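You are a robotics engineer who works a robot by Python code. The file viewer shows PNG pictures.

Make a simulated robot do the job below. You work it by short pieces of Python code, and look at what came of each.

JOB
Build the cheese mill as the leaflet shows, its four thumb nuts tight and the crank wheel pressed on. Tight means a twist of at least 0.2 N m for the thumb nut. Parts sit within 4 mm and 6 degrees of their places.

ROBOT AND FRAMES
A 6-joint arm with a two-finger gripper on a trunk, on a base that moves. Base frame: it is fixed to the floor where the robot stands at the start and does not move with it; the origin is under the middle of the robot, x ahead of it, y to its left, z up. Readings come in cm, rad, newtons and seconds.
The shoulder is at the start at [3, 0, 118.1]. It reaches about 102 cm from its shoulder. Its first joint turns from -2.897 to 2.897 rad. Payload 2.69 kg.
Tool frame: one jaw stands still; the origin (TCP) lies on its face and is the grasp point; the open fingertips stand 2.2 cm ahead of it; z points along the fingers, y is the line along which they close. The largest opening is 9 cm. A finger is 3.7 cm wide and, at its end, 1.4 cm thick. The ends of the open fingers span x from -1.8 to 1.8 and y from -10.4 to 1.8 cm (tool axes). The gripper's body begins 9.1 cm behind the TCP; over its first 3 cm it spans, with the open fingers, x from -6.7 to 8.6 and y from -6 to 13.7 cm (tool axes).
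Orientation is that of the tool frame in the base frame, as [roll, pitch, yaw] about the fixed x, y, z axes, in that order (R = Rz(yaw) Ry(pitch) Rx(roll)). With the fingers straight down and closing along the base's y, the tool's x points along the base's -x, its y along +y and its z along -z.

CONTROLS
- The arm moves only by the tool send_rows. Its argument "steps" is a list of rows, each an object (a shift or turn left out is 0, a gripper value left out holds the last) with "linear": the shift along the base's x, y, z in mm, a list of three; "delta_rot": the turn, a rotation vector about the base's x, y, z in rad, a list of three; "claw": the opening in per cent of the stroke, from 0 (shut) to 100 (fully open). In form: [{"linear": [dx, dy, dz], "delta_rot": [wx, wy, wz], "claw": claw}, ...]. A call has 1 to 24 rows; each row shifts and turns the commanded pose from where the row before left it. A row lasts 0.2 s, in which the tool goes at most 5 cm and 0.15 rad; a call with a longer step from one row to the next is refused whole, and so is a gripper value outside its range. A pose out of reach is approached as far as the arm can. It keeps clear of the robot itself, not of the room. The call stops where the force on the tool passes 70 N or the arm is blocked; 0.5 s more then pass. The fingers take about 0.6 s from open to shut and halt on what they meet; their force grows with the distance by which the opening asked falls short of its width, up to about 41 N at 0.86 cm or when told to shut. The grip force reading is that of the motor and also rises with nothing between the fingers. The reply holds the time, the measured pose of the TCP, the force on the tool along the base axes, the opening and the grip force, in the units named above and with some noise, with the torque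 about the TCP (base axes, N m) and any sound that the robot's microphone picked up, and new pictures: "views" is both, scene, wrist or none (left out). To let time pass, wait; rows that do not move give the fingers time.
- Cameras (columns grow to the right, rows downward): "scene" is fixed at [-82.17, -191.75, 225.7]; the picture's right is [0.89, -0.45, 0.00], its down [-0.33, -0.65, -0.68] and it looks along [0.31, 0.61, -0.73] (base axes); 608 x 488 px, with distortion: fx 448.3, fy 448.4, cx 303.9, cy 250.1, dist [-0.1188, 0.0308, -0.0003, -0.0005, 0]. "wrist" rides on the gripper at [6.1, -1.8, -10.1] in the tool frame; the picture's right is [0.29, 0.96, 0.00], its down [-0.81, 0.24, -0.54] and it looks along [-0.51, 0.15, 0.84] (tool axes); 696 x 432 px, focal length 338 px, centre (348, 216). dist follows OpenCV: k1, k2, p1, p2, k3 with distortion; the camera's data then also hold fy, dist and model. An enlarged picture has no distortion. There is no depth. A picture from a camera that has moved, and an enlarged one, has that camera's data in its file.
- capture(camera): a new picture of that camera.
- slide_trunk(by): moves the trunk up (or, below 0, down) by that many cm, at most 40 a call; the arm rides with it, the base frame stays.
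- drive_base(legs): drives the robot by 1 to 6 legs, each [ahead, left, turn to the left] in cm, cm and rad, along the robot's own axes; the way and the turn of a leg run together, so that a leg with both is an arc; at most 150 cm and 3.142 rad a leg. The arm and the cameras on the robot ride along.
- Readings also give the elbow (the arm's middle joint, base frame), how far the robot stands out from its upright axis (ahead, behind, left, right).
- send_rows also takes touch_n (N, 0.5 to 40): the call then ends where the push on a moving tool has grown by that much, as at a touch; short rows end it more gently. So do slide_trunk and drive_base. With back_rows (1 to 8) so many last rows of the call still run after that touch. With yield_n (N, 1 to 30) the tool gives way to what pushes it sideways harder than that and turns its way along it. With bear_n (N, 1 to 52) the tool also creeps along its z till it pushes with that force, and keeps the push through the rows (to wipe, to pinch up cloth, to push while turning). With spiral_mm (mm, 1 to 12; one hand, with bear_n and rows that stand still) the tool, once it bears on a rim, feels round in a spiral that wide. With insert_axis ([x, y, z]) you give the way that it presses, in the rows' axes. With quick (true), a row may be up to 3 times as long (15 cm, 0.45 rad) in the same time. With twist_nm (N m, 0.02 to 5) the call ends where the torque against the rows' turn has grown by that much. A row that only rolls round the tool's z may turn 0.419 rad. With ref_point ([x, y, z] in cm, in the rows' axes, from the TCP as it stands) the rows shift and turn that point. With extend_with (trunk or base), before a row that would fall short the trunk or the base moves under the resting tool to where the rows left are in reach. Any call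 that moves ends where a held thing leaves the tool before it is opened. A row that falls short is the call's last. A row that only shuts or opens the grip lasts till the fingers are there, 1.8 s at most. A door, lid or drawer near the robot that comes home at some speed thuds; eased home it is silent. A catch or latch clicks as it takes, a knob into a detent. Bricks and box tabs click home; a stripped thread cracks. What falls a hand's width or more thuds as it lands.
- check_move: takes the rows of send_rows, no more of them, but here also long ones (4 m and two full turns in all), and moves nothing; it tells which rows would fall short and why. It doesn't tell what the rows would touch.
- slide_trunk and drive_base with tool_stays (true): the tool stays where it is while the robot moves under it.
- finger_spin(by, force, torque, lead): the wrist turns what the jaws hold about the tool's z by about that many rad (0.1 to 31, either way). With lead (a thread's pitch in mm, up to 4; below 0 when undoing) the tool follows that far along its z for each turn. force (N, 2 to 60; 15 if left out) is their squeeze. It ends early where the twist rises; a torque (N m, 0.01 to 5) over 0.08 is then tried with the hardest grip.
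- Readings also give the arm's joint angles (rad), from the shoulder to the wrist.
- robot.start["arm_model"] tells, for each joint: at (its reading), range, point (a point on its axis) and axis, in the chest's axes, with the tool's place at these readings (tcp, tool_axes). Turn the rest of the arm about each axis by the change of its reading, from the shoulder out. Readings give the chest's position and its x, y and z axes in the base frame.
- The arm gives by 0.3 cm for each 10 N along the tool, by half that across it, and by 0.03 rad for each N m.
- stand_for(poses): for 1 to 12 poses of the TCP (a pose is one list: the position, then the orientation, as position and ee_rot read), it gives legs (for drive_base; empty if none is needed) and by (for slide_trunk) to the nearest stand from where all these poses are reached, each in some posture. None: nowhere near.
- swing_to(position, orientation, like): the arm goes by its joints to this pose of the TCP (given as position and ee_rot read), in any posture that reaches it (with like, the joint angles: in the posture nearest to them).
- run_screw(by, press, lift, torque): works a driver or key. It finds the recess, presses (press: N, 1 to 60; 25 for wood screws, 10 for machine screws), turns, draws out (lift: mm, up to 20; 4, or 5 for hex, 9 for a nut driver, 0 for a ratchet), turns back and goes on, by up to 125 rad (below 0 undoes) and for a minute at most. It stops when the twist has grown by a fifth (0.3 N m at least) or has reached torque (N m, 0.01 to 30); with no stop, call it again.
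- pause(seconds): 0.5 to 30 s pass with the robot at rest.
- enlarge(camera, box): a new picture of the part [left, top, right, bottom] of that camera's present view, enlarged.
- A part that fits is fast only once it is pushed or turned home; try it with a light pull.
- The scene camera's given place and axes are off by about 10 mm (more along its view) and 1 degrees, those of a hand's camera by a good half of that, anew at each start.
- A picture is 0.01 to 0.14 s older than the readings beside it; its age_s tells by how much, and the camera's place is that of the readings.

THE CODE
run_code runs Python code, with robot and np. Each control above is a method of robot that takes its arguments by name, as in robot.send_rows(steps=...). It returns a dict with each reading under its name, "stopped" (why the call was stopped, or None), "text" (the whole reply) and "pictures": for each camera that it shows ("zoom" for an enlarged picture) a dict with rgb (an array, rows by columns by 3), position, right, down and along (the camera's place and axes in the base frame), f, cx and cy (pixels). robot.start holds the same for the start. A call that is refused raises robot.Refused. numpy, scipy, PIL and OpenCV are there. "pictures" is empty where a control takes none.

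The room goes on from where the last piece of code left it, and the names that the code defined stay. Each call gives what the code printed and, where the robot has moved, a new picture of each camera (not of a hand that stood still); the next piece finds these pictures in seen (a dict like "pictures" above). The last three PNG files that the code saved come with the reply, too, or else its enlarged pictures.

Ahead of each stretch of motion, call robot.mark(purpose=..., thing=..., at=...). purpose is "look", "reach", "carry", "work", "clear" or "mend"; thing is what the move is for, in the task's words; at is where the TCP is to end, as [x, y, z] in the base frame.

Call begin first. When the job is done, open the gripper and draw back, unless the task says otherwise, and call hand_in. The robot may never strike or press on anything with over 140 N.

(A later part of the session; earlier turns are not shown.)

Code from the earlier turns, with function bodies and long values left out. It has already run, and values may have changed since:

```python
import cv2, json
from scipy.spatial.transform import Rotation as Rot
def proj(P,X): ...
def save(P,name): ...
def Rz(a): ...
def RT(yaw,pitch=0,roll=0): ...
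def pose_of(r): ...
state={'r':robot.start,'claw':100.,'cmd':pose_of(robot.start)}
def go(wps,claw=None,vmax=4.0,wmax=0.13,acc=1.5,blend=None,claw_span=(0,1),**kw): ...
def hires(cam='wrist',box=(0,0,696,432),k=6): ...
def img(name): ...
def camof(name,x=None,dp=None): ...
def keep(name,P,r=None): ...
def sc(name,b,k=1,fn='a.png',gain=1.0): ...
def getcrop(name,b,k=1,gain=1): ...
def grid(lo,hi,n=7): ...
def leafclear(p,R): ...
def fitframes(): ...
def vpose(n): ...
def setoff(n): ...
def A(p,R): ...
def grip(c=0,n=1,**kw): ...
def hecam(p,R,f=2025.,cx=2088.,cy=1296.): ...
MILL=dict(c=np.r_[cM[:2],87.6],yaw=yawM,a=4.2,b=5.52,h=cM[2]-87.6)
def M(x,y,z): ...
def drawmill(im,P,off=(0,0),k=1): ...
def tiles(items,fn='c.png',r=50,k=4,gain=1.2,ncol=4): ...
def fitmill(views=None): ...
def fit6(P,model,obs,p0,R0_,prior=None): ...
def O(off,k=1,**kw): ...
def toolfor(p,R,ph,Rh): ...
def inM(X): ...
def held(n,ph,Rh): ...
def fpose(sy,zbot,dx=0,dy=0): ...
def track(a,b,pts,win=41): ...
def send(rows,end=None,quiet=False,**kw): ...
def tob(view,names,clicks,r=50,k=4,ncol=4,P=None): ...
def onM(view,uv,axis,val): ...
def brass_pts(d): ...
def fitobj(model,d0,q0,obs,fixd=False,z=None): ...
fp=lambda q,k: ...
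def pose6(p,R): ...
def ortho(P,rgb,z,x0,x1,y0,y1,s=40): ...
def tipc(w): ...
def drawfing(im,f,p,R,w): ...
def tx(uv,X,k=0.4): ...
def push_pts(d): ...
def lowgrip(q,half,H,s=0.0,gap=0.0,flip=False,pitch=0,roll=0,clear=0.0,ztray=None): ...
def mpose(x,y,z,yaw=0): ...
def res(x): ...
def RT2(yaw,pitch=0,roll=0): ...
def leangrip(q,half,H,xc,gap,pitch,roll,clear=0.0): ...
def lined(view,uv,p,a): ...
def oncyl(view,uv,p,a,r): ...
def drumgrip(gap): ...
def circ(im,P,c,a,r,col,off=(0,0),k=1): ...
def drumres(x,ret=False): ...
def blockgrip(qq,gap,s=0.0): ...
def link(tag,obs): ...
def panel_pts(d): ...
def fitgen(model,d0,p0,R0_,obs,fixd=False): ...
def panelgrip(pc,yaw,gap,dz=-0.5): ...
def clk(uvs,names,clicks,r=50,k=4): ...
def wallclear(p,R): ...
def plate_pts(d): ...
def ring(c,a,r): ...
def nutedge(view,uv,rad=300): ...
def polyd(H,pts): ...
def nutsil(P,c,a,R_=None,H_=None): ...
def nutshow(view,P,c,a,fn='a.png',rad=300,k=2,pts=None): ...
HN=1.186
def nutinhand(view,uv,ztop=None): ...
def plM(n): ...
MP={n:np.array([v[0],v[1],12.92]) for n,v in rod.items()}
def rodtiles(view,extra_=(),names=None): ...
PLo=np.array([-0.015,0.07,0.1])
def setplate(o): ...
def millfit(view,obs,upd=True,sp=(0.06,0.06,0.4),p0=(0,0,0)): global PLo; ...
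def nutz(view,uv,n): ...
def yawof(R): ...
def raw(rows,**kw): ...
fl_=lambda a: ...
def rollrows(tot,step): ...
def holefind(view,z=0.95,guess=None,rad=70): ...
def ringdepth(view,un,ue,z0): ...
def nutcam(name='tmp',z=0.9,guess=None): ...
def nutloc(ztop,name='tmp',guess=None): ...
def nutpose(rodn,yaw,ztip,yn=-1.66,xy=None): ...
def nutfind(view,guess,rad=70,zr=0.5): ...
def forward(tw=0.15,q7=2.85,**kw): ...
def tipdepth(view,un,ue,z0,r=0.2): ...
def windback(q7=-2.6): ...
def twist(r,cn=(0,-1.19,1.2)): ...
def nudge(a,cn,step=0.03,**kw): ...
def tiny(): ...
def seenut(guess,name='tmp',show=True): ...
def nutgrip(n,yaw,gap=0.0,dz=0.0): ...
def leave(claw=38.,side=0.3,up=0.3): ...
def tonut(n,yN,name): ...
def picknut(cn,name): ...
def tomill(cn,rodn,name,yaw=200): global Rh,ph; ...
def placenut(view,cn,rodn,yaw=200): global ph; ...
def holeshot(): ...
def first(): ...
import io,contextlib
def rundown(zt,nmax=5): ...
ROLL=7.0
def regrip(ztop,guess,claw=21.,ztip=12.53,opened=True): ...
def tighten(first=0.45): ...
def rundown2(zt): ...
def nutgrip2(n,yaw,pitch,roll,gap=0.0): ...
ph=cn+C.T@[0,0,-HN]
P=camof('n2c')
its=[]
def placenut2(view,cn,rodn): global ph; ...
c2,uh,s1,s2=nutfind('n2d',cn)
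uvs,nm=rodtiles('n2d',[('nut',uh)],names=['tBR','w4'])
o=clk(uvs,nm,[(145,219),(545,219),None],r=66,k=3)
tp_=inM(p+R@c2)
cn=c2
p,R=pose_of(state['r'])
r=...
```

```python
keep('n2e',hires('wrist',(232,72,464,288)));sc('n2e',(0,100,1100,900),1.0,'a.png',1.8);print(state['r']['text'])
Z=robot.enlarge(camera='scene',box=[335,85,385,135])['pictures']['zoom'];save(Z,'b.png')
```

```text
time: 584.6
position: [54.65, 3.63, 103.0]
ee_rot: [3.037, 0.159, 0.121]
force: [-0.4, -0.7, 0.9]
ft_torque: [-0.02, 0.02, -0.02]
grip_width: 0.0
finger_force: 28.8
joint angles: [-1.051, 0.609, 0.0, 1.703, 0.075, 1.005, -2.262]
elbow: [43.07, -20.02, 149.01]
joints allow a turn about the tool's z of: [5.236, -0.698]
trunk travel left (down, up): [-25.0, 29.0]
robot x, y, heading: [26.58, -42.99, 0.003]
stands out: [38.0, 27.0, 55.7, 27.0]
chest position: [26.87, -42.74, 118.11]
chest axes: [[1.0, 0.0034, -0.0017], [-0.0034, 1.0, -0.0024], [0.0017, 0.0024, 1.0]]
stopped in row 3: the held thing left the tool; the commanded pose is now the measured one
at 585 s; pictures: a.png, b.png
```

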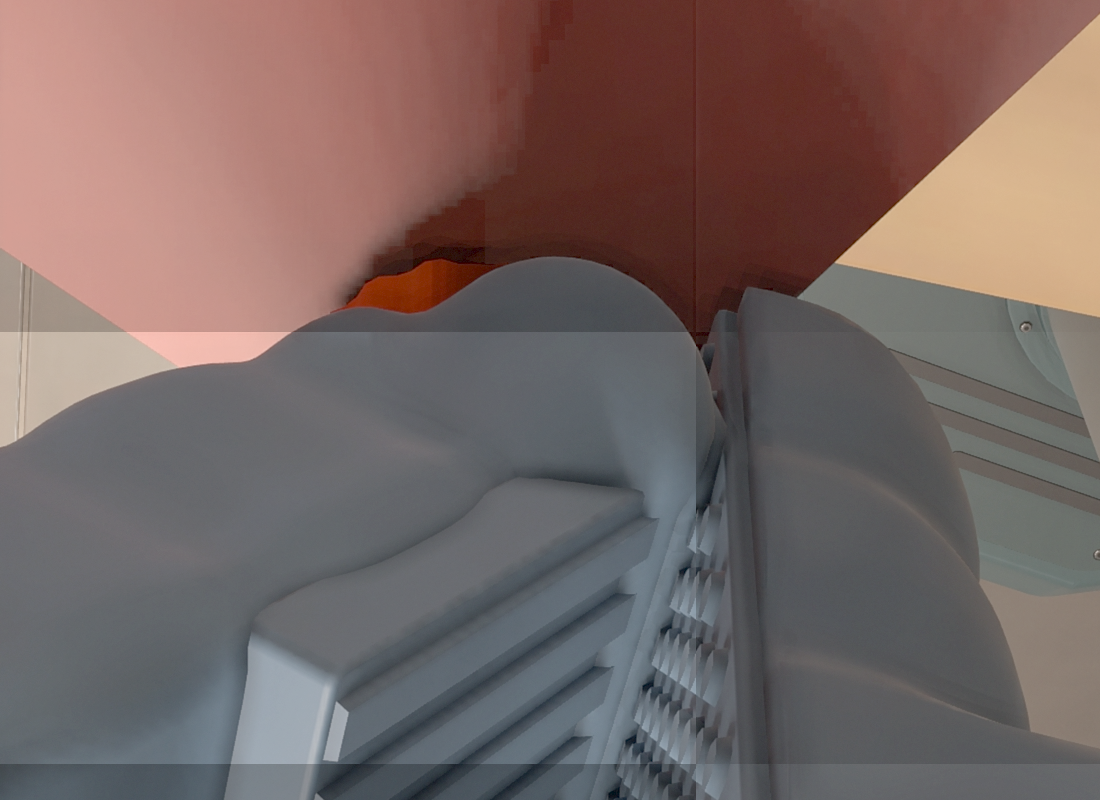

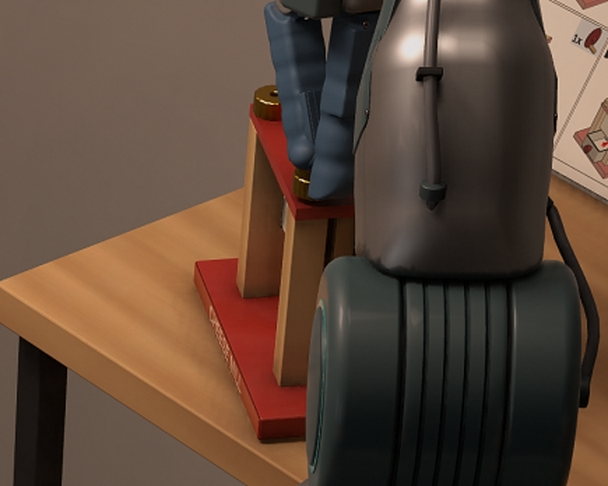

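```python
p,R=pose_of(state['r']);p0,R0_=vpose('n2d');top=p0+R0_@c2
Rv=RT(203,0,ROLL);ref=np.array([0,-1.68,2.1]);tgt=top.copy()
d=tgt-(p+R@ref);rv=Rot.from_matrix(Rv@R.T).as_rotvec();print(d,rv)
up1=np.array([0,0,0.9])+R[:,1]*0.3
rows=[{'linear':fl_(up1*10)}]+[{'linear':fl_((d-up1)*10/4),'delta_rot':fl_(rv/4),'claw':38.} for i in range(4)]
robot.mark(purpose='mend',thing='thumb nut',at=fl_(top+[0,0,1]))
r=raw(rows,ref_point=fl_(R@ref),touch_n=5)
cn=seenut([0,-1.68,2.1]);sc('tmp',(0,100,1100,900),0.7,'a.png',1.2)
```

```text
[-0.08  -0.194  0.596] [ 0.024 -0.159  0.281]
t 586.3 pos [54.45, 3.54, 103.73] rot [3.025, 0.0, 0.399] F [1.1, -0.4, -0.3] T [0.03, -0.05, 0.02] w 3.41 ff 0.0 STOP: None
   q7 -2.342 {}
   nut in tool [ 0.132 -1.434  2.12 ] score 4.7 1.9 top z 13.72
at 586 s; pictures: scene, wrist, a.png
```

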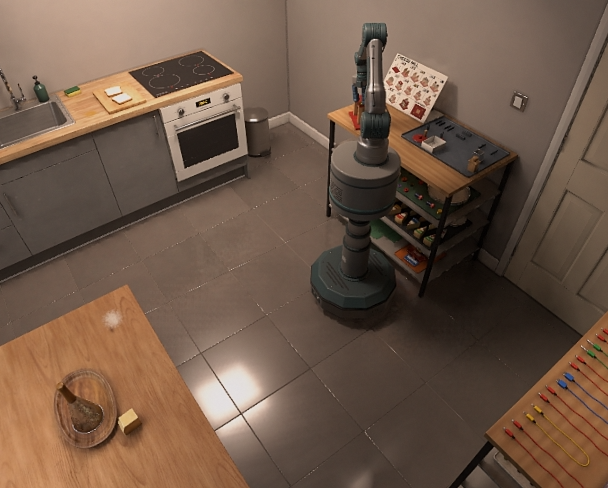

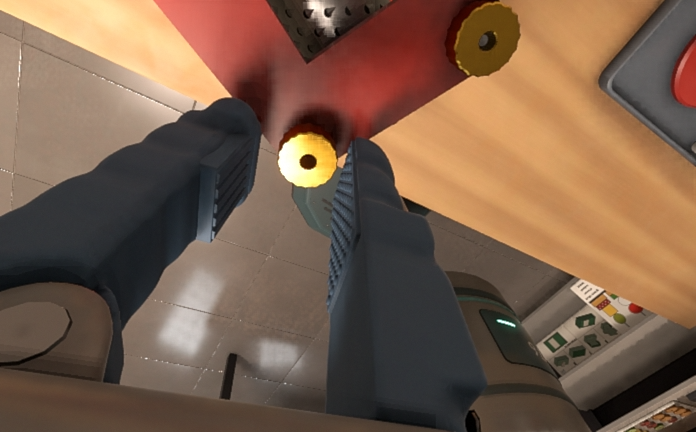

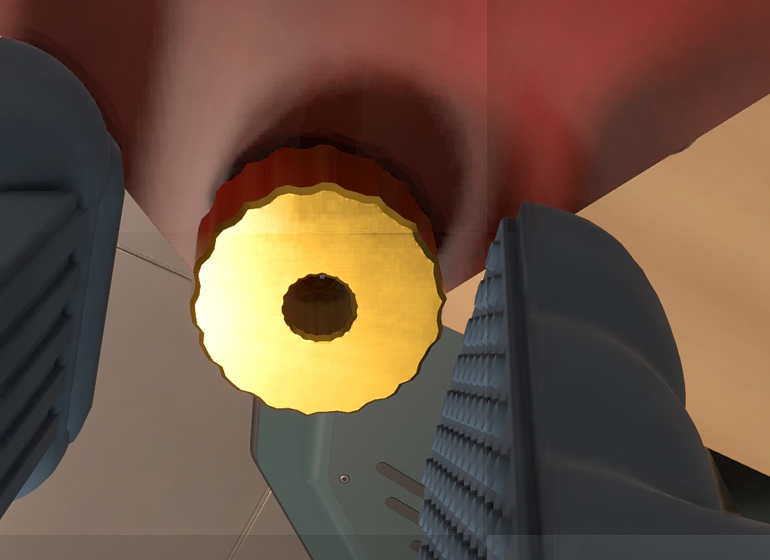

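```python
robot.mark(purpose='work',thing='thumb nut',at=fl_(M(-4.2,-5.5,14.5)))
regrip(13.78,cn,ztip=12.62);r,sh=first();save(np.hstack(sh),'a.png')
```

```text
nut in tool [ 0.132 -1.434  2.12 ] score 4.6 1.8 top z 13.72
t 588.3 pos [54.67, 3.72, 102.58] rot [3.029, -0.003, 0.4] F [-1.7, 2.2, 0.6] T [0.01, 0.04, -0.02] w 2.5 ff 24.2 STOP: None
   q7 -2.34 {}
   nut in tool [-0.027 -1.197  0.9  ] score 4.1 2.2 top z 13.79
t 593.6 pos [54.16, 5.71, 102.41] rot [3.026, 0.0, -3.134] F [2.7, 0.8, 2.5] T [0.0, -0.04, 0.09] w 2.5 ff 23.9 STOP: None
   q7 1.005 {}
   nut in tool [-0.029 -1.197  0.88 ] score 3.0 1.8 top z 13.66
t 596.6 pos [55.27, 4.67, 102.62] rot [3.012, 0.012, 1.483] F [0.8, -2.1, 1.7] T [0.0, 0.0, 0.04] w 2.5 ff 24.8 STOP: None
   q7 2.936 {}
   nut in tool [-0.026 -1.184  0.88 ] score 2.9 2.0 top z 13.75
at 597 s; pictures: scene, wrist, a.png
```

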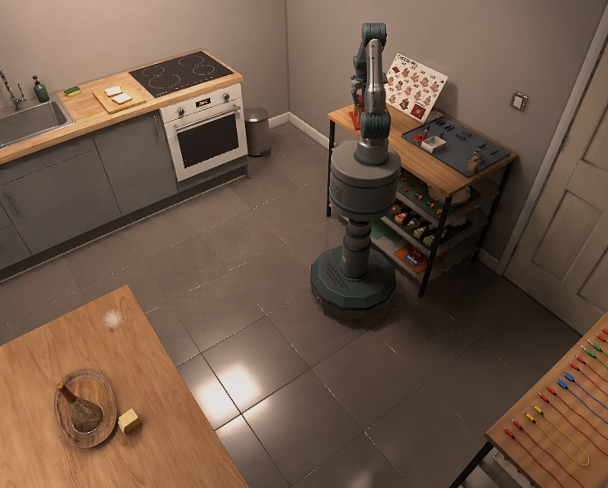

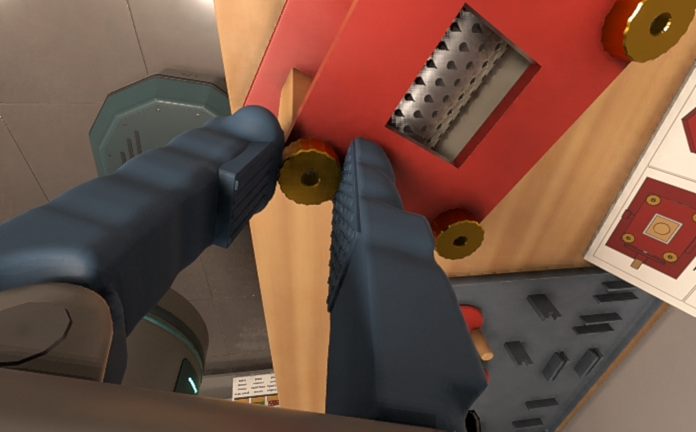

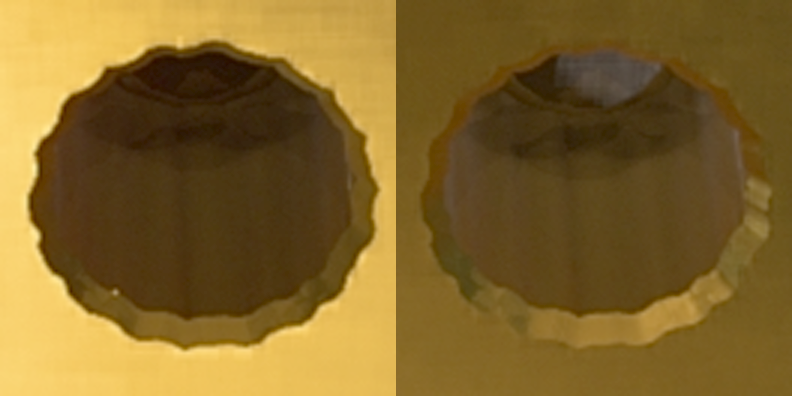

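```python
with contextlib.redirect_stdout(io.StringIO()):
    windback();regrip(13.73,[0,-1.68,1.45],ztip=12.58)
r,sh=first();save(np.hstack(sh),'a.png')
```

```text
nut in tool [-0.07  -1.177  0.86 ] score 3.9 2.7 top z 13.68
t 608.9 pos [53.62, 5.57, 102.26] rot [3.014, -0.004, -2.767] F [-0.3, 2.5, 1.1] T [-0.1, -0.06, 0.0] w 2.46 ff 23.6 STOP: None
   q7 0.572 {}
   nut in tool [-0.129 -1.169  0.82 ] score 3.0 2.2 top z 13.56
t 612.3 pos [55.28, 4.68, 102.4] rot [3.009, 0.005, 1.422] F [0.3, -2.6, 0.6] T [0.01, 0.06, 0.05] w 2.46 ff 23.3 STOP: None
   q7 3.004 {}
   nut in tool [-0.168 -1.166  0.88 ] score 2.8 2.2 top z 13.58
at 612 s; pictures: scene, wrist, a.png
```

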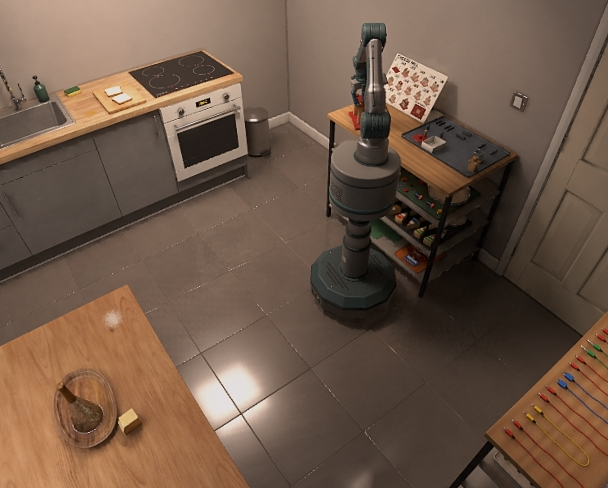

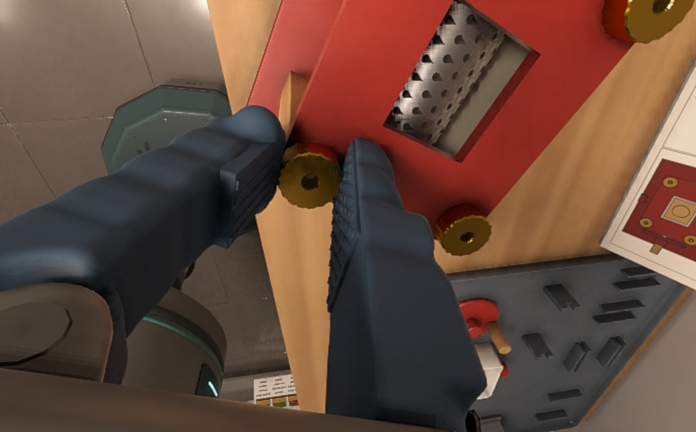

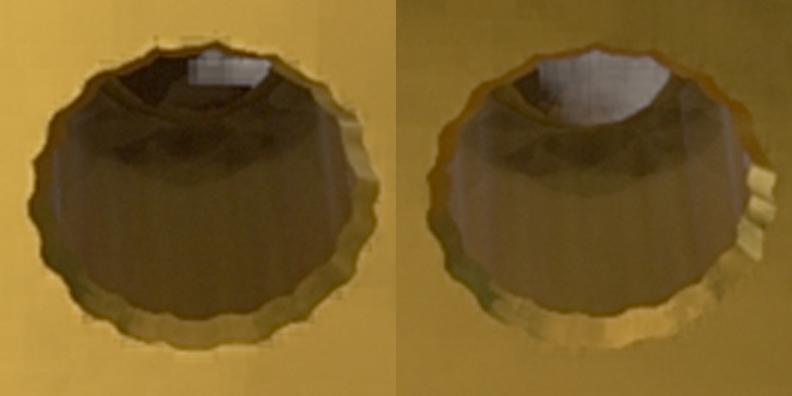

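```python
r=rundown2(13.63)
```

```text
stroke 0 top est 13.54 F [[-0.4, 0.6, 0.2], [-0.3, -0.3, -0.3], [3.4, 3.5, -0.1], [0.0, -2.4, 0.3]] twist 0.02 q7 2.955 None
stroke 1 top est 13.45 F [[0.3, -0.5, 0.6], [0.7, 2.0, 0.5], [2.7, 1.0, -0.3], [0.1, -1.3, -0.4]] twist -0.07 q7 2.951 None
   nut in tool [-0.073 -1.175  1.14 ] score 2.9 1.6 top z 13.33
stroke 2 top est 13.40 F [[2.2, -0.8, -0.3], [-0.7, -0.3, 0.5], [0.0, 2.0, -0.1], [-0.7, 1.4, 1.6]] twist -0.01 q7 0.36 stopped in row 23: the torque grew by the amount asked; the commanded pose is now the measured one
   nut in tool [-0.075 -1.173  1.14 ] score 2.9 1.5 top z 13.33
0.36
at 659 s; pictures: scene, wrist, a.png
```

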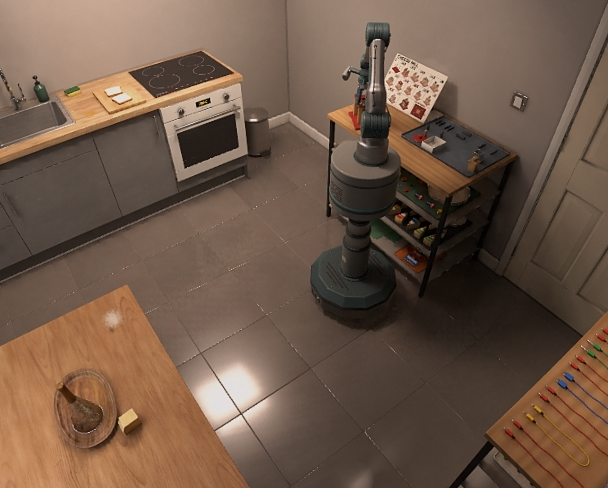

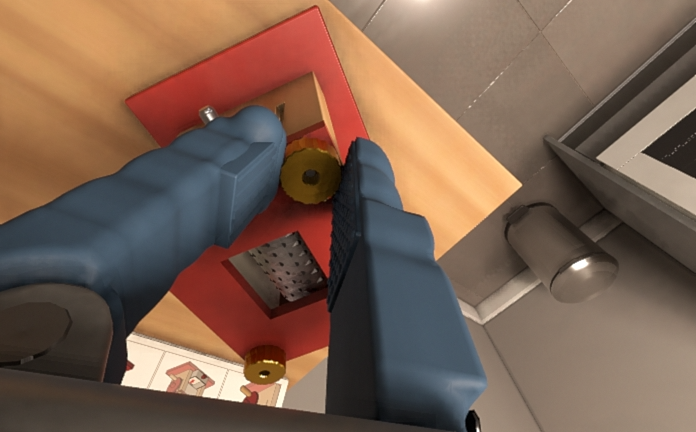

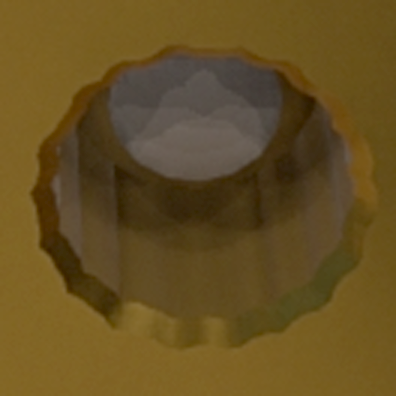

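```python
r=tighten(0.72)
```

```text
t 659.9 pos [53.63, 5.56, 102.37] rot [3.01, -0.01, -2.571] F [-2.2, -0.5, 0.7] T [0.06, 0.04, 0.04] w 2.41 ff 40.5 STOP: None
   q7 0.354 {'mean force': [-1.32, 1.28, 1.66]}
   nut in tool [-0.072 -1.161  1.13 ] score 2.9 1.6 top z 13.39
t 664.0 pos [54.19, 5.83, 102.41] rot [3.015, -0.007, 3.001] F [-0.8, -1.2, 0.4] T [0.07, -0.06, 0.24] w 2.41 ff 40.4 STOP: None
   q7 1.162 {}
   twist about rod 0.247
t 665.4 pos [54.48, 5.71, 102.34] rot [3.014, -0.005, 2.726] F [1.8, 0.2, 0.9] T [-0.01, 0.0, 0.35] w 2.41 ff 39.5 STOP: None
   q7 1.497 {}
   twist about rod 0.334
   nut in tool [-0.093 -1.16   1.17 ] score 3.0 1.5 top z 13.26
at 665 s; pictures: scene, wrist, a.png
```

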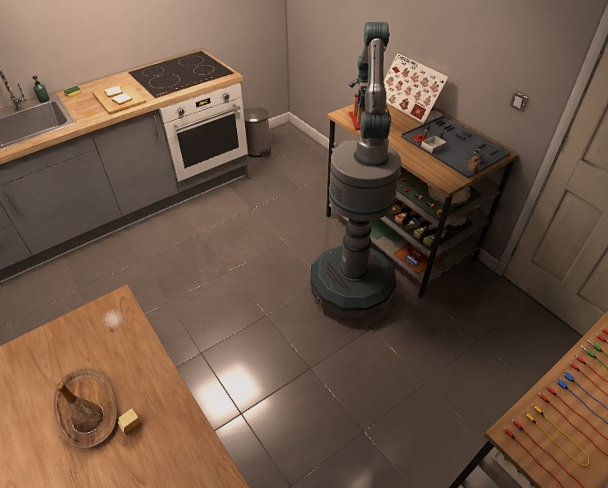

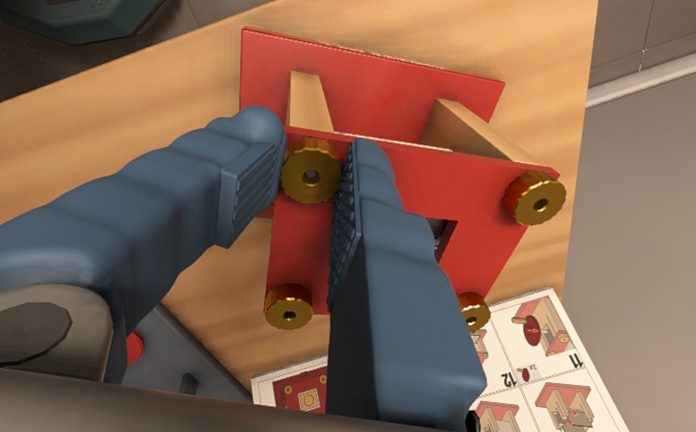

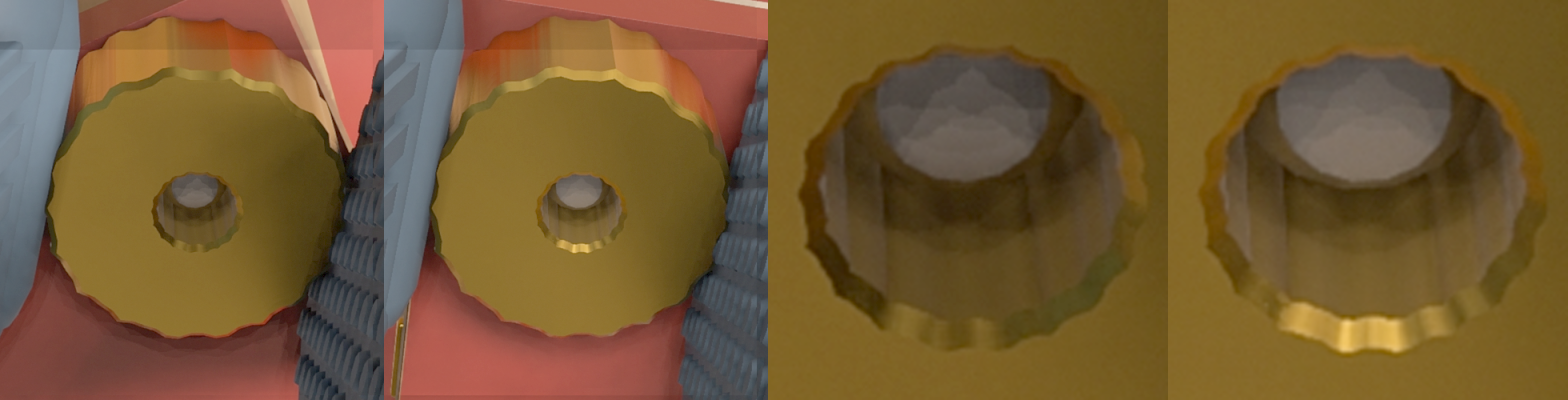

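```python
robot.mark(purpose='clear',thing='thumb nut',at=fl_(pose_of(state['r'])[0]+[0,0,2]))
leave();c,C=state['cmd']
pt,Rt=nutpose('tBR',0,14.1,yn=-1.6)
robot.mark(purpose='reach',thing='thumb nut',at=fl_(pt-[0,0,1.5]))
r=go([(c+[0,0,1.9],C),(pt+[0,0,0.7],Rt),(pt,Rt)],blend=1.0,vmax=2.5,acc=1.0)
cn=seenut([0,-1.7,2.8])
regrip(13.39,cn,claw=0.,ztip=12.5);cn=seenut([0,-1.2,1.15]);a0=getcrop('tmp',(230,370,710,870),0.8,1.8)
robot.mark(purpose='work',thing='thumb nut',at=fl_(pose_of(state['r'])[0]))
r=nudge(0.1,cn+[0,0,0.1],step=0.025,twist_nm=0.5)
seenut([0,-1.2,1.15]);save(np.hstack([a0,getcrop('tmp',(230,370,710,870),0.8,1.8),cv2.resize(holeshot(),(400,400))]),'a.png')
```

```text
t 666.5 pos [54.56, 6.01, 102.76] rot [3.015, -0.006, 2.712] F [0.1, -0.3, 0.4] T [-0.02, 0.0, 0.01] w 3.41 ff 0.0 STOP: None
t 668.4 pos [62.05, 3.55, 104.06] rot [3.021, -0.002, -3.141] F [0.7, 0.5, -0.3] T [0.0, 0.04, 0.0] w 3.41 ff 0.0 STOP: None
   nut in tool [-0.035 -1.845  2.62 ] score 3.2 1.5 top z 13.46
   nut in tool [-0.057 -1.855  2.68 ] score 3.2 1.5 top z 13.40
t 670.1 pos [62.14, 2.98, 102.35] rot [3.021, -0.004, -3.141] F [-0.1, -3.1, -0.2] T [0.11, -0.02, -0.01] w 2.37 ff 41.3 STOP: None
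   q7 0.836 {}
   nut in tool [ 0.071 -1.157  1.11 ] score 2.8 1.5 top z 13.39
t 672.2 pos [62.19, 3.04, 102.39] rot [3.021, -0.002, 3.051] F [1.2, -3.5, 0.9] T [0.01, -0.03, 0.27] w 2.37 ff 40.8 STOP: None
   q7 0.946 {}
   twist about rod 0.252
   nut in tool [ 0.051 -1.156  1.15 ] score 2.9 1.5 top z 13.34
at 672 s; pictures: scene, wrist, a.png
```

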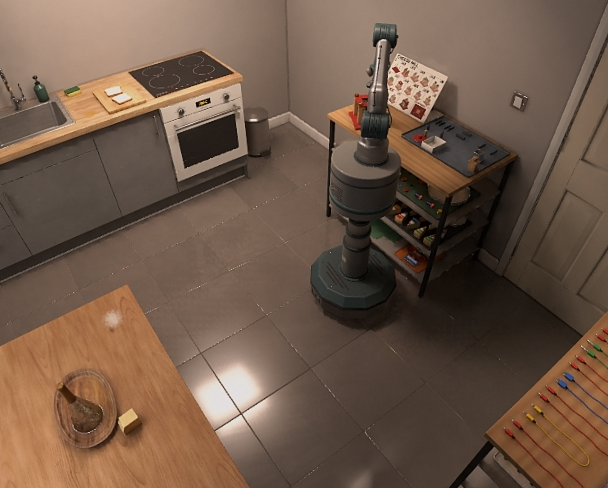

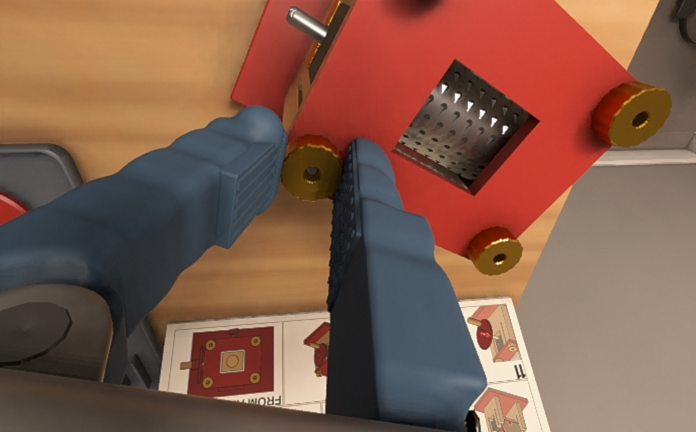

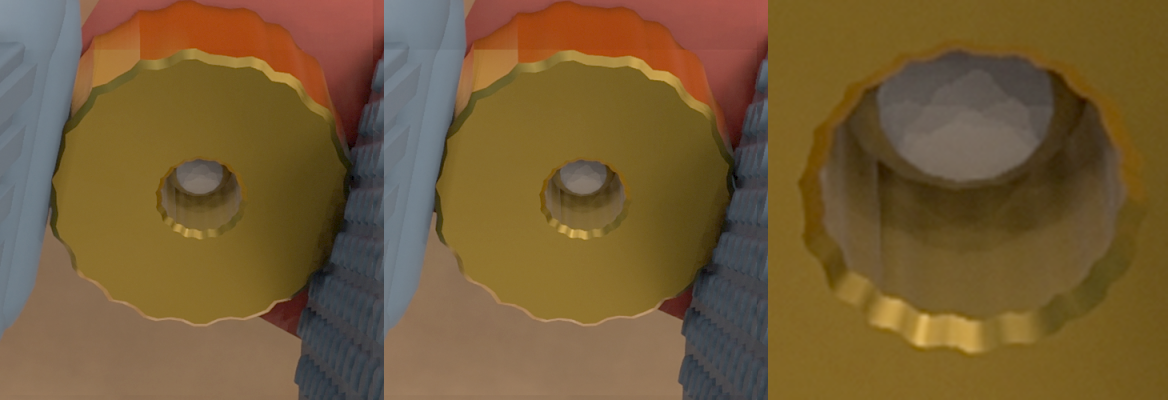

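```python
r=nudge(0.26,cn+[0,0,0.1],step=0.05,twist_nm=0.25)
keep('n1n',hires('wrist'));uvs,nm=rodtiles('n1n',names=['nBL','nFL','w1','w2','w3','w4'])
```

```text
t 673.8 pos [62.59, 2.94, 102.33] rot [3.018, 0.001, 2.793] F [1.9, -2.9, 0.7] T [0.0, -0.03, 0.35] w 2.4 ff 41.0 STOP: None
   q7 1.248 {}
   twist about rod 0.321
['nBL', 'nFL', 'w1', 'w2', 'w3', 'w4']
at 674 s; pictures: scene, wrist, c.png
```

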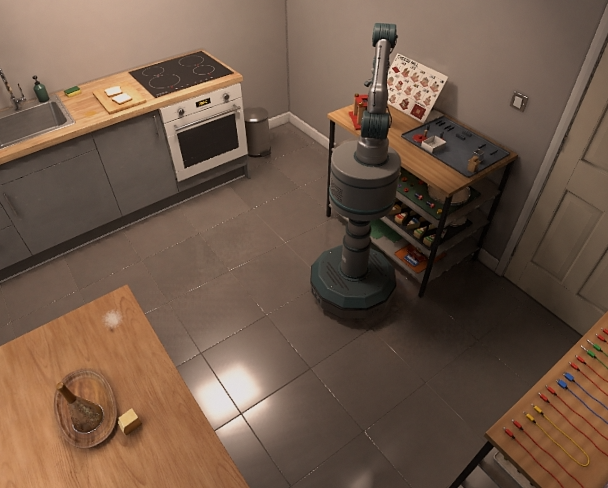

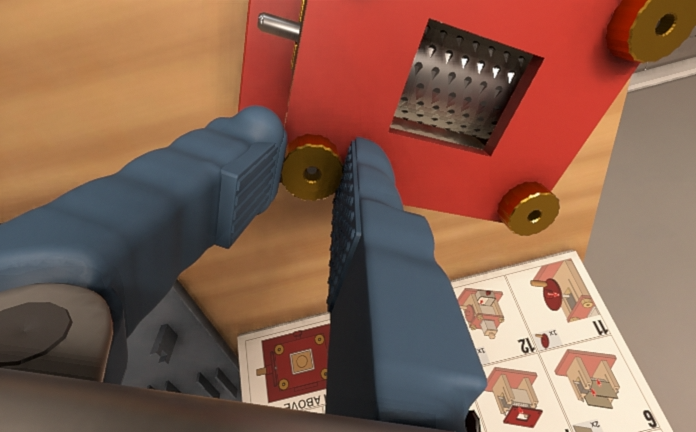

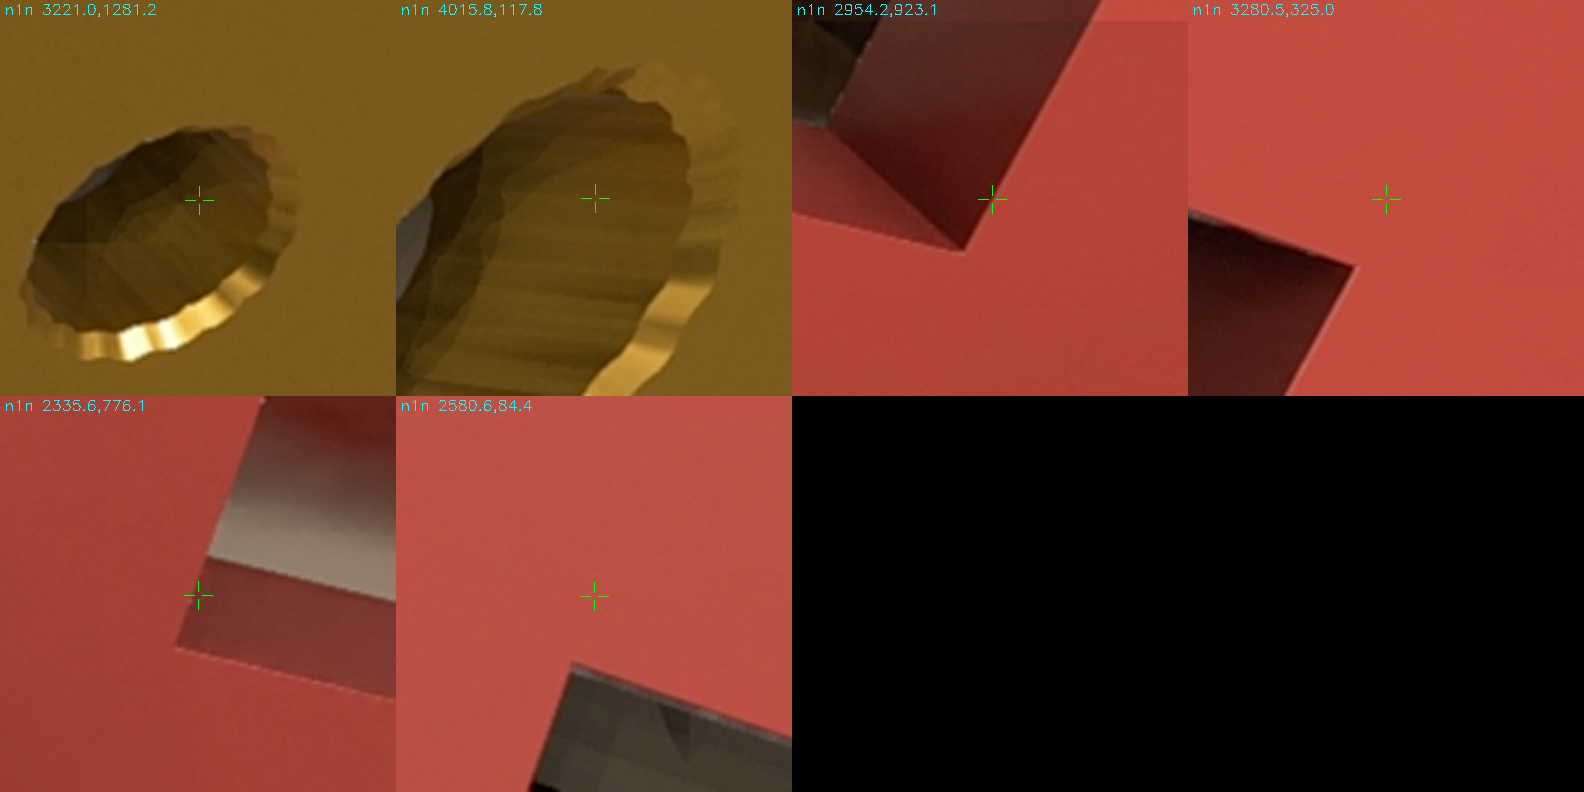

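```python
o=clk(uvs,nm,[(160,243),None,(963,252),(1356,267),(175,647),(572,661)],r=66,k=3);millfit('n1n',o,p0=PLo,sp=(0.015,0.015,0.1))
robot.mark(purpose='clear',thing='thumb nut',at=fl_(pose_of(state['r'])[0]+[0,0,2]))
leave();c,C=state['cmd']
pt,Rt=nutpose('tFL',-5,14.1,yn=-1.6)
robot.mark(purpose='reach',thing='thumb nut',at=fl_(pt-[0,0,1.5]))
r=go([(c+[0,0,1.9],C),(pt+[0,0,0.7],Rt),(pt,Rt)],blend=1.0,vmax=3,acc=1.0)
cn=seenut([0,-1.7,2.8],show=False)
regrip(13.39,cn,claw=0.,ztip=12.5);cn=seenut([0,-1.2,1.15]);a0=getcrop('tmp',(230,370,710,870),0.8,1.8)
robot.mark(purpose='work',thing='thumb nut',at=fl_(pose_of(state['r'])[0]))
r=nudge(0.1,cn+[0,0,0.1],step=0.025,twist_nm=0.5)
seenut([0,-1.2,1.15]);save(np.hstack([a0,getcrop('tmp',(230,370,710,870),0.8,1.8),cv2.resize(holeshot(),(400,400))]),'a.png')
```

```text
millfit 0.7 [ 0.109 -0.063 -0.23  -0.028  0.    -0.001  0.04  -0.021 -0.468]
mill moved [-2.726 -0.939  0.   ] -15.104005082402205
t 674.8 pos [62.65, 3.46, 102.72] rot [3.02, 0.003, 2.781] F [-0.2, 0.9, -0.6] T [0.02, 0.0, 0.01] w 3.38 ff 0.0 STOP: None
t 677.0 pos [57.93, 16.44, 103.96] rot [3.02, -0.004, 3.053] F [0.9, -1.1, -0.4] T [-0.02, 0.0, 0.02] w 3.38 ff 0.1 STOP: None
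   nut in tool [-0.03  -1.589  2.66 ] score 3.1 1.6 top z 13.41
t 678.6 pos [57.92, 16.14, 102.51] rot [3.018, -0.007, 3.054] F [-1.0, -2.3, -0.8] T [0.08, 0.0, 0.04] w 2.39 ff 40.6 STOP: None
   q7 1.154 {}
   nut in tool [ 0.046 -1.181  1.13 ] score 2.9 1.4 top z 13.46
t 679.7 pos [58.14, 16.22, 102.4] rot [3.019, -0.003, 2.963] F [0.4, -4.8, 0.4] T [-0.08, -0.02, 0.06] w 2.39 ff 41.1 STOP: None
   q7 1.26 {}
   twist about rod 0.045
   nut in tool [ 0.088 -1.164  1.15 ] score 2.9 1.5 top z 13.43
at 680 s; pictures: scene, wrist, a.png
```

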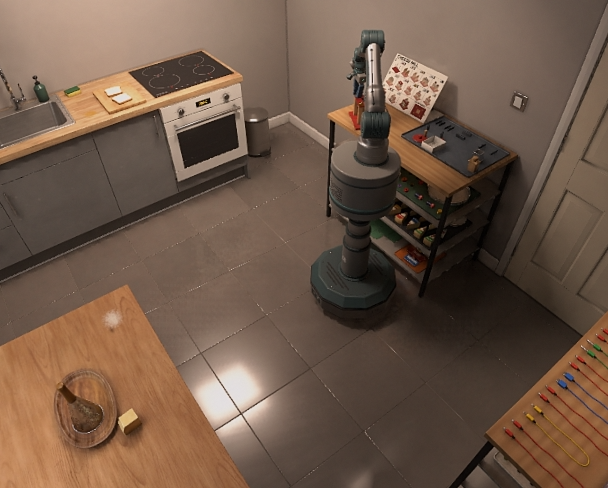

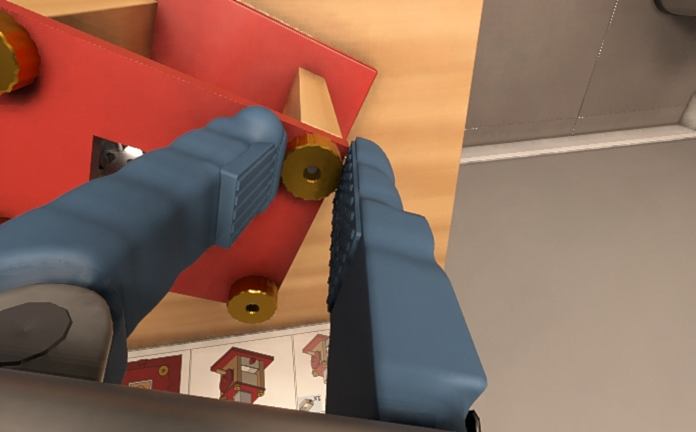

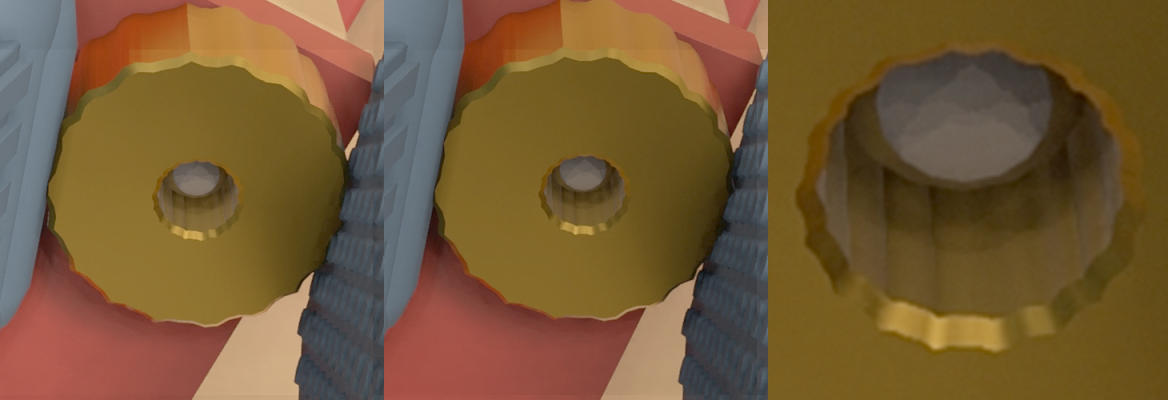

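```python
cn=np.array([0.07,-1.165,1.25]);a1=getcrop('tmp',(230,370,710,870),0.8,1.8)
r=nudge(0.12,cn,step=0.03,twist_nm=0.42)
seenut([0,-1.2,1.15]);a2=getcrop('tmp',(230,370,710,870),0.8,1.8);save(np.hstack([a0,a1,a2]),'a.png')
```

```text
t 680.7 pos [58.18, 16.15, 102.44] rot [3.021, -0.004, 2.847] F [-0.9, -5.1, 2.3] T [0.0, -0.02, 0.24] w 2.35 ff 40.6 STOP: None
   q7 1.391 {}
   twist about rod 0.230
   nut in tool [ 0.062 -1.155  1.19 ] score 3.0 1.6 top z 13.42
at 681 s; pictures: scene, wrist, a.png
```

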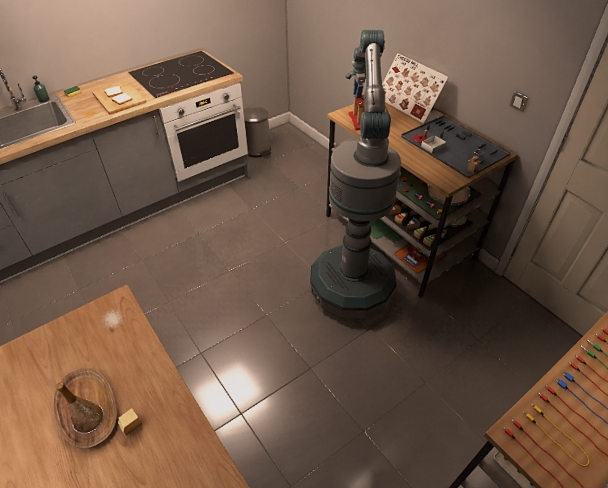

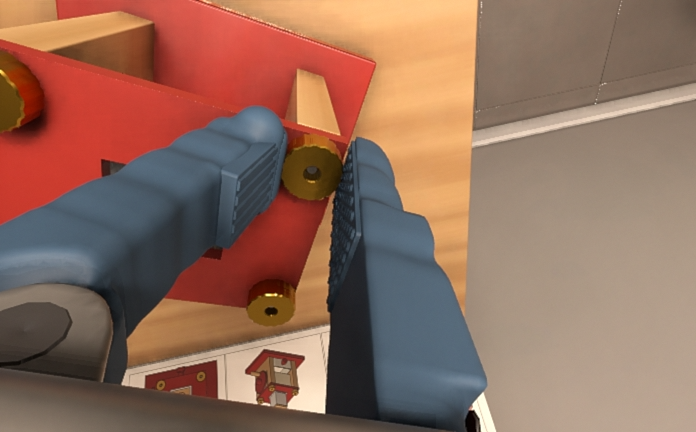

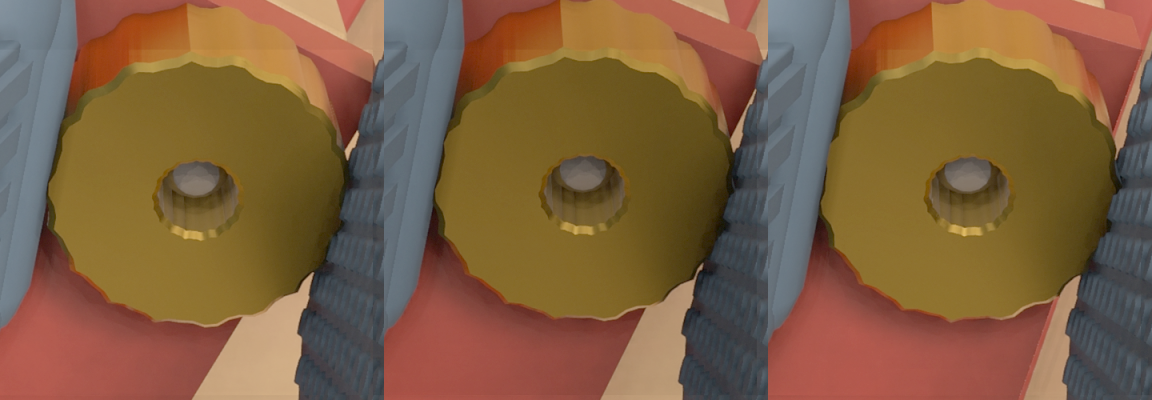

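```python
ims=[a2]
for i in range(2):
    r=nudge(0.16,cn,step=0.04,twist_nm=0.25)
    seenut([0,-1.2,1.15]);ims.append(getcrop('tmp',(230,370,710,870),0.8,1.8))
    if twist(r,cn)>0.31 or r['stopped']: break
save(np.hstack(ims),'a.png')
```

```text
t 681.8 pos [58.36, 16.01, 102.49] rot [3.022, -0.006, 2.692] F [0.8, -5.7, -0.2] T [-0.12, 0.03, 0.29] w 2.35 ff 41.2 STOP: None
   q7 1.567 {}
   twist about rod 0.254
   nut in tool [ 0.052 -1.154  1.21 ] score 3.1 1.4 top z 13.40
t 682.8 pos [58.45, 15.92, 102.36] rot [3.025, -0.004, 2.532] F [-0.9, -6.4, 1.3] T [-0.01, 0.01, 0.31] w 2.35 ff 40.9 STOP: None
   q7 1.747 {}
   twist about rod 0.276
   nut in tool [ 0.05  -1.156  1.23 ] score 3.2 1.5 top z 13.30
at 683 s; pictures: scene, wrist, a.png
```

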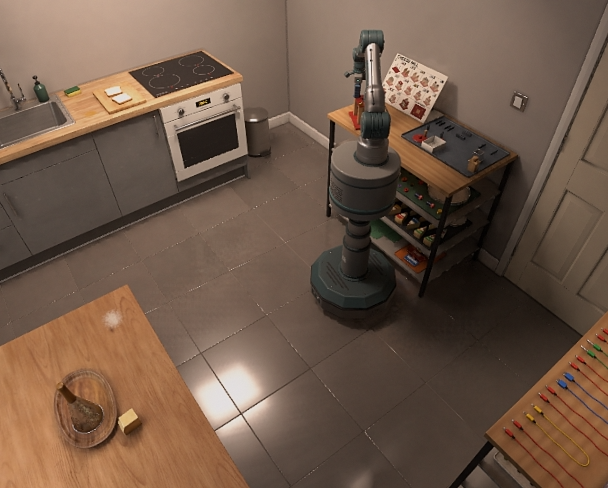

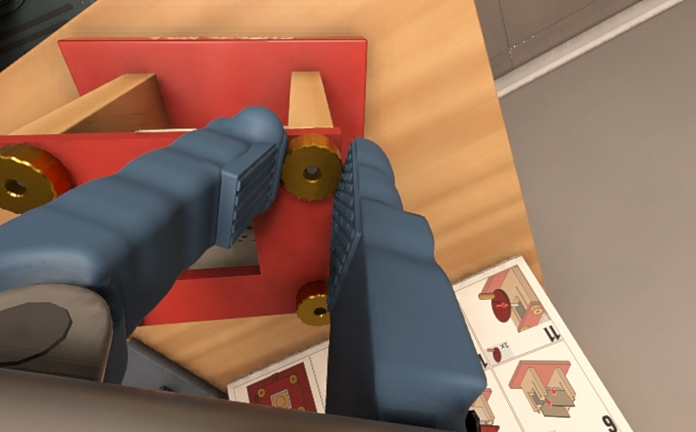

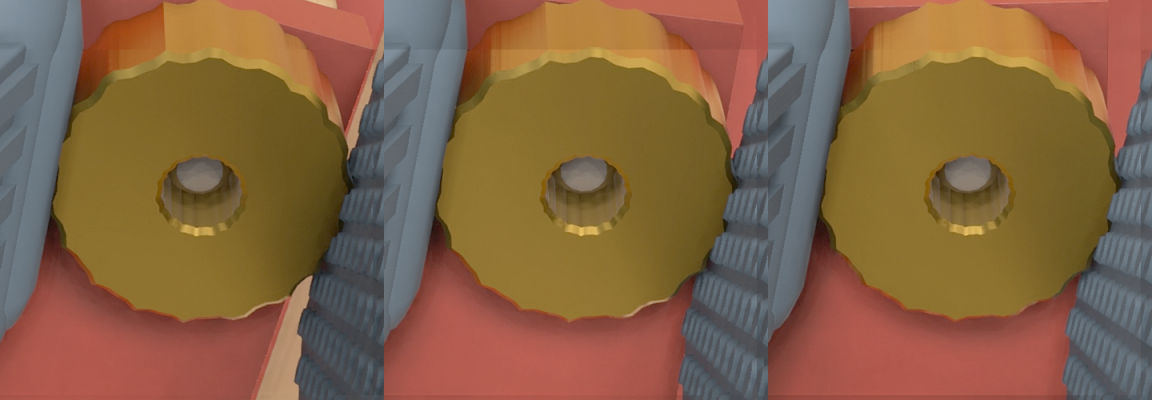

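```python
def nutortho(view,n,s=140,R_=1.45):
    g=np.arange(-R_,R_,1/s);X,Y=np.meshgrid(-g,-g,indexing='ij');P=camof(view);p,R=vpose(view)
    c0=M(*MP[n])
    c,uh,s1,s2=nutfind(view,R.T@(c0-p),zr=0.2);c0=p+R@c
    W=c0+np.c_[X.ravel(),Y.ravel(),np.zeros(X.size)]@Rz(MILL['yaw']).T
    uv=proj(P,W).astype(np.float32).reshape(*X.shape,2);im=cv2.remap(np.array(img(view)),uv[...,0],uv[...,1],cv2.INTER_CUBIC)
    im=(255*(im/255.)**(1/1.6)).astype(np.uint8);m=len(g)//2;cv2.line(im,(m,0),(m,2*m),(0,255,0),1);cv2.line(im,(0,m),(2*m,m),(0,255,0),1);cv2.putText(im,view,(4,14),0,0.5,(0,255,255),1);return im
ims=[]
for v in ('n1m','n3c','n2d','n1n'):
    try: ims.append(nutortho(v,'nBR'))
    except Exception as e: print(v,e)
save(np.hstack(ims),'a.png')
```

```text
at 683 s; pictures: a.png
```

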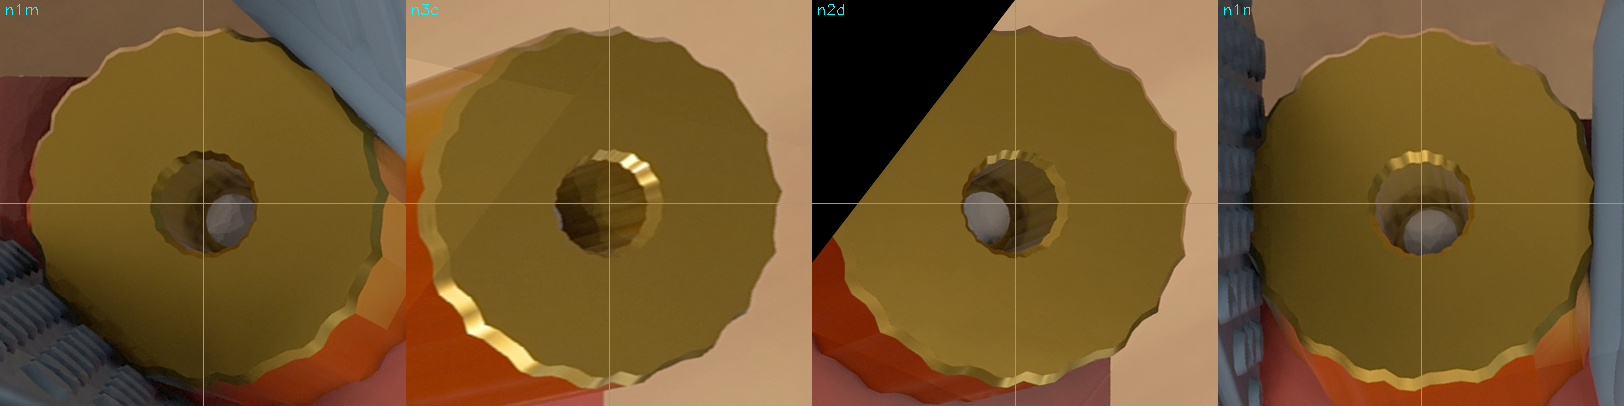

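```python
def nudge(a,cn,step=0.04,**kw):
    p,R=pose_of(state['r']);n=int(np.ceil(a/step));F=np.array(state['r']['force'])
    rows=[{'delta_rot':[0.,0.,-a/n]} for i in range(n)]
    if np.linalg.norm(F[:2])>2.5: rows[0]['linear']=fl_(np.r_[F[:2]*0.12,0])
    r=raw(rows,ref_point=fl_(R@cn),**kw);print('   twist about rod %.3f'%twist(r,cn));return r
def finish(cn,a,goal=0.36):
    ims=[]
    for i in range(4):
        r=nudge(a,cn,step=0.05,twist_nm=0.5 if i==0 else 0.3);t=twist(r,cn)
        c=seenut([0,-1.2,1.15]);ims.append(getcrop('tmp',(230,370,710,870),0.7,1.8));cn=c+[0,0,0.1]
        assert c[2]<1.33,'grip creeping'
        if t>goal or r['stopped']: break
        a=float(np.clip((goal+0.03-t)/0.3,0.15,0.35))
    return r,ims
r,ims=finish(cn,0.35);save(np.hstack(ims),'a.png')
```

```text
t 684.5 pos [58.69, 15.63, 102.5] rot [3.02, -0.003, 2.177] F [0.1, -2.3, 0.9] T [-0.07, 0.06, 0.37] w 2.35 ff 40.4 STOP: None
   q7 2.15 {}
   twist about rod 0.350
   nut in tool [ 0.071 -1.15   1.19 ] score 3.1 1.4 top z 13.40
t 685.3 pos [58.81, 15.54, 102.46] rot [3.025, -0.002, 2.036] F [-0.3, -2.9, 1.0] T [-0.05, -0.01, 0.41] w 2.35 ff 40.5 STOP: None
   q7 2.306 {}
   twist about rod 0.384
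   nut in tool [ 0.043 -1.154  1.23 ] score 3.0 1.5 top z 13.32
at 685 s; pictures: scene, wrist, a.png
```

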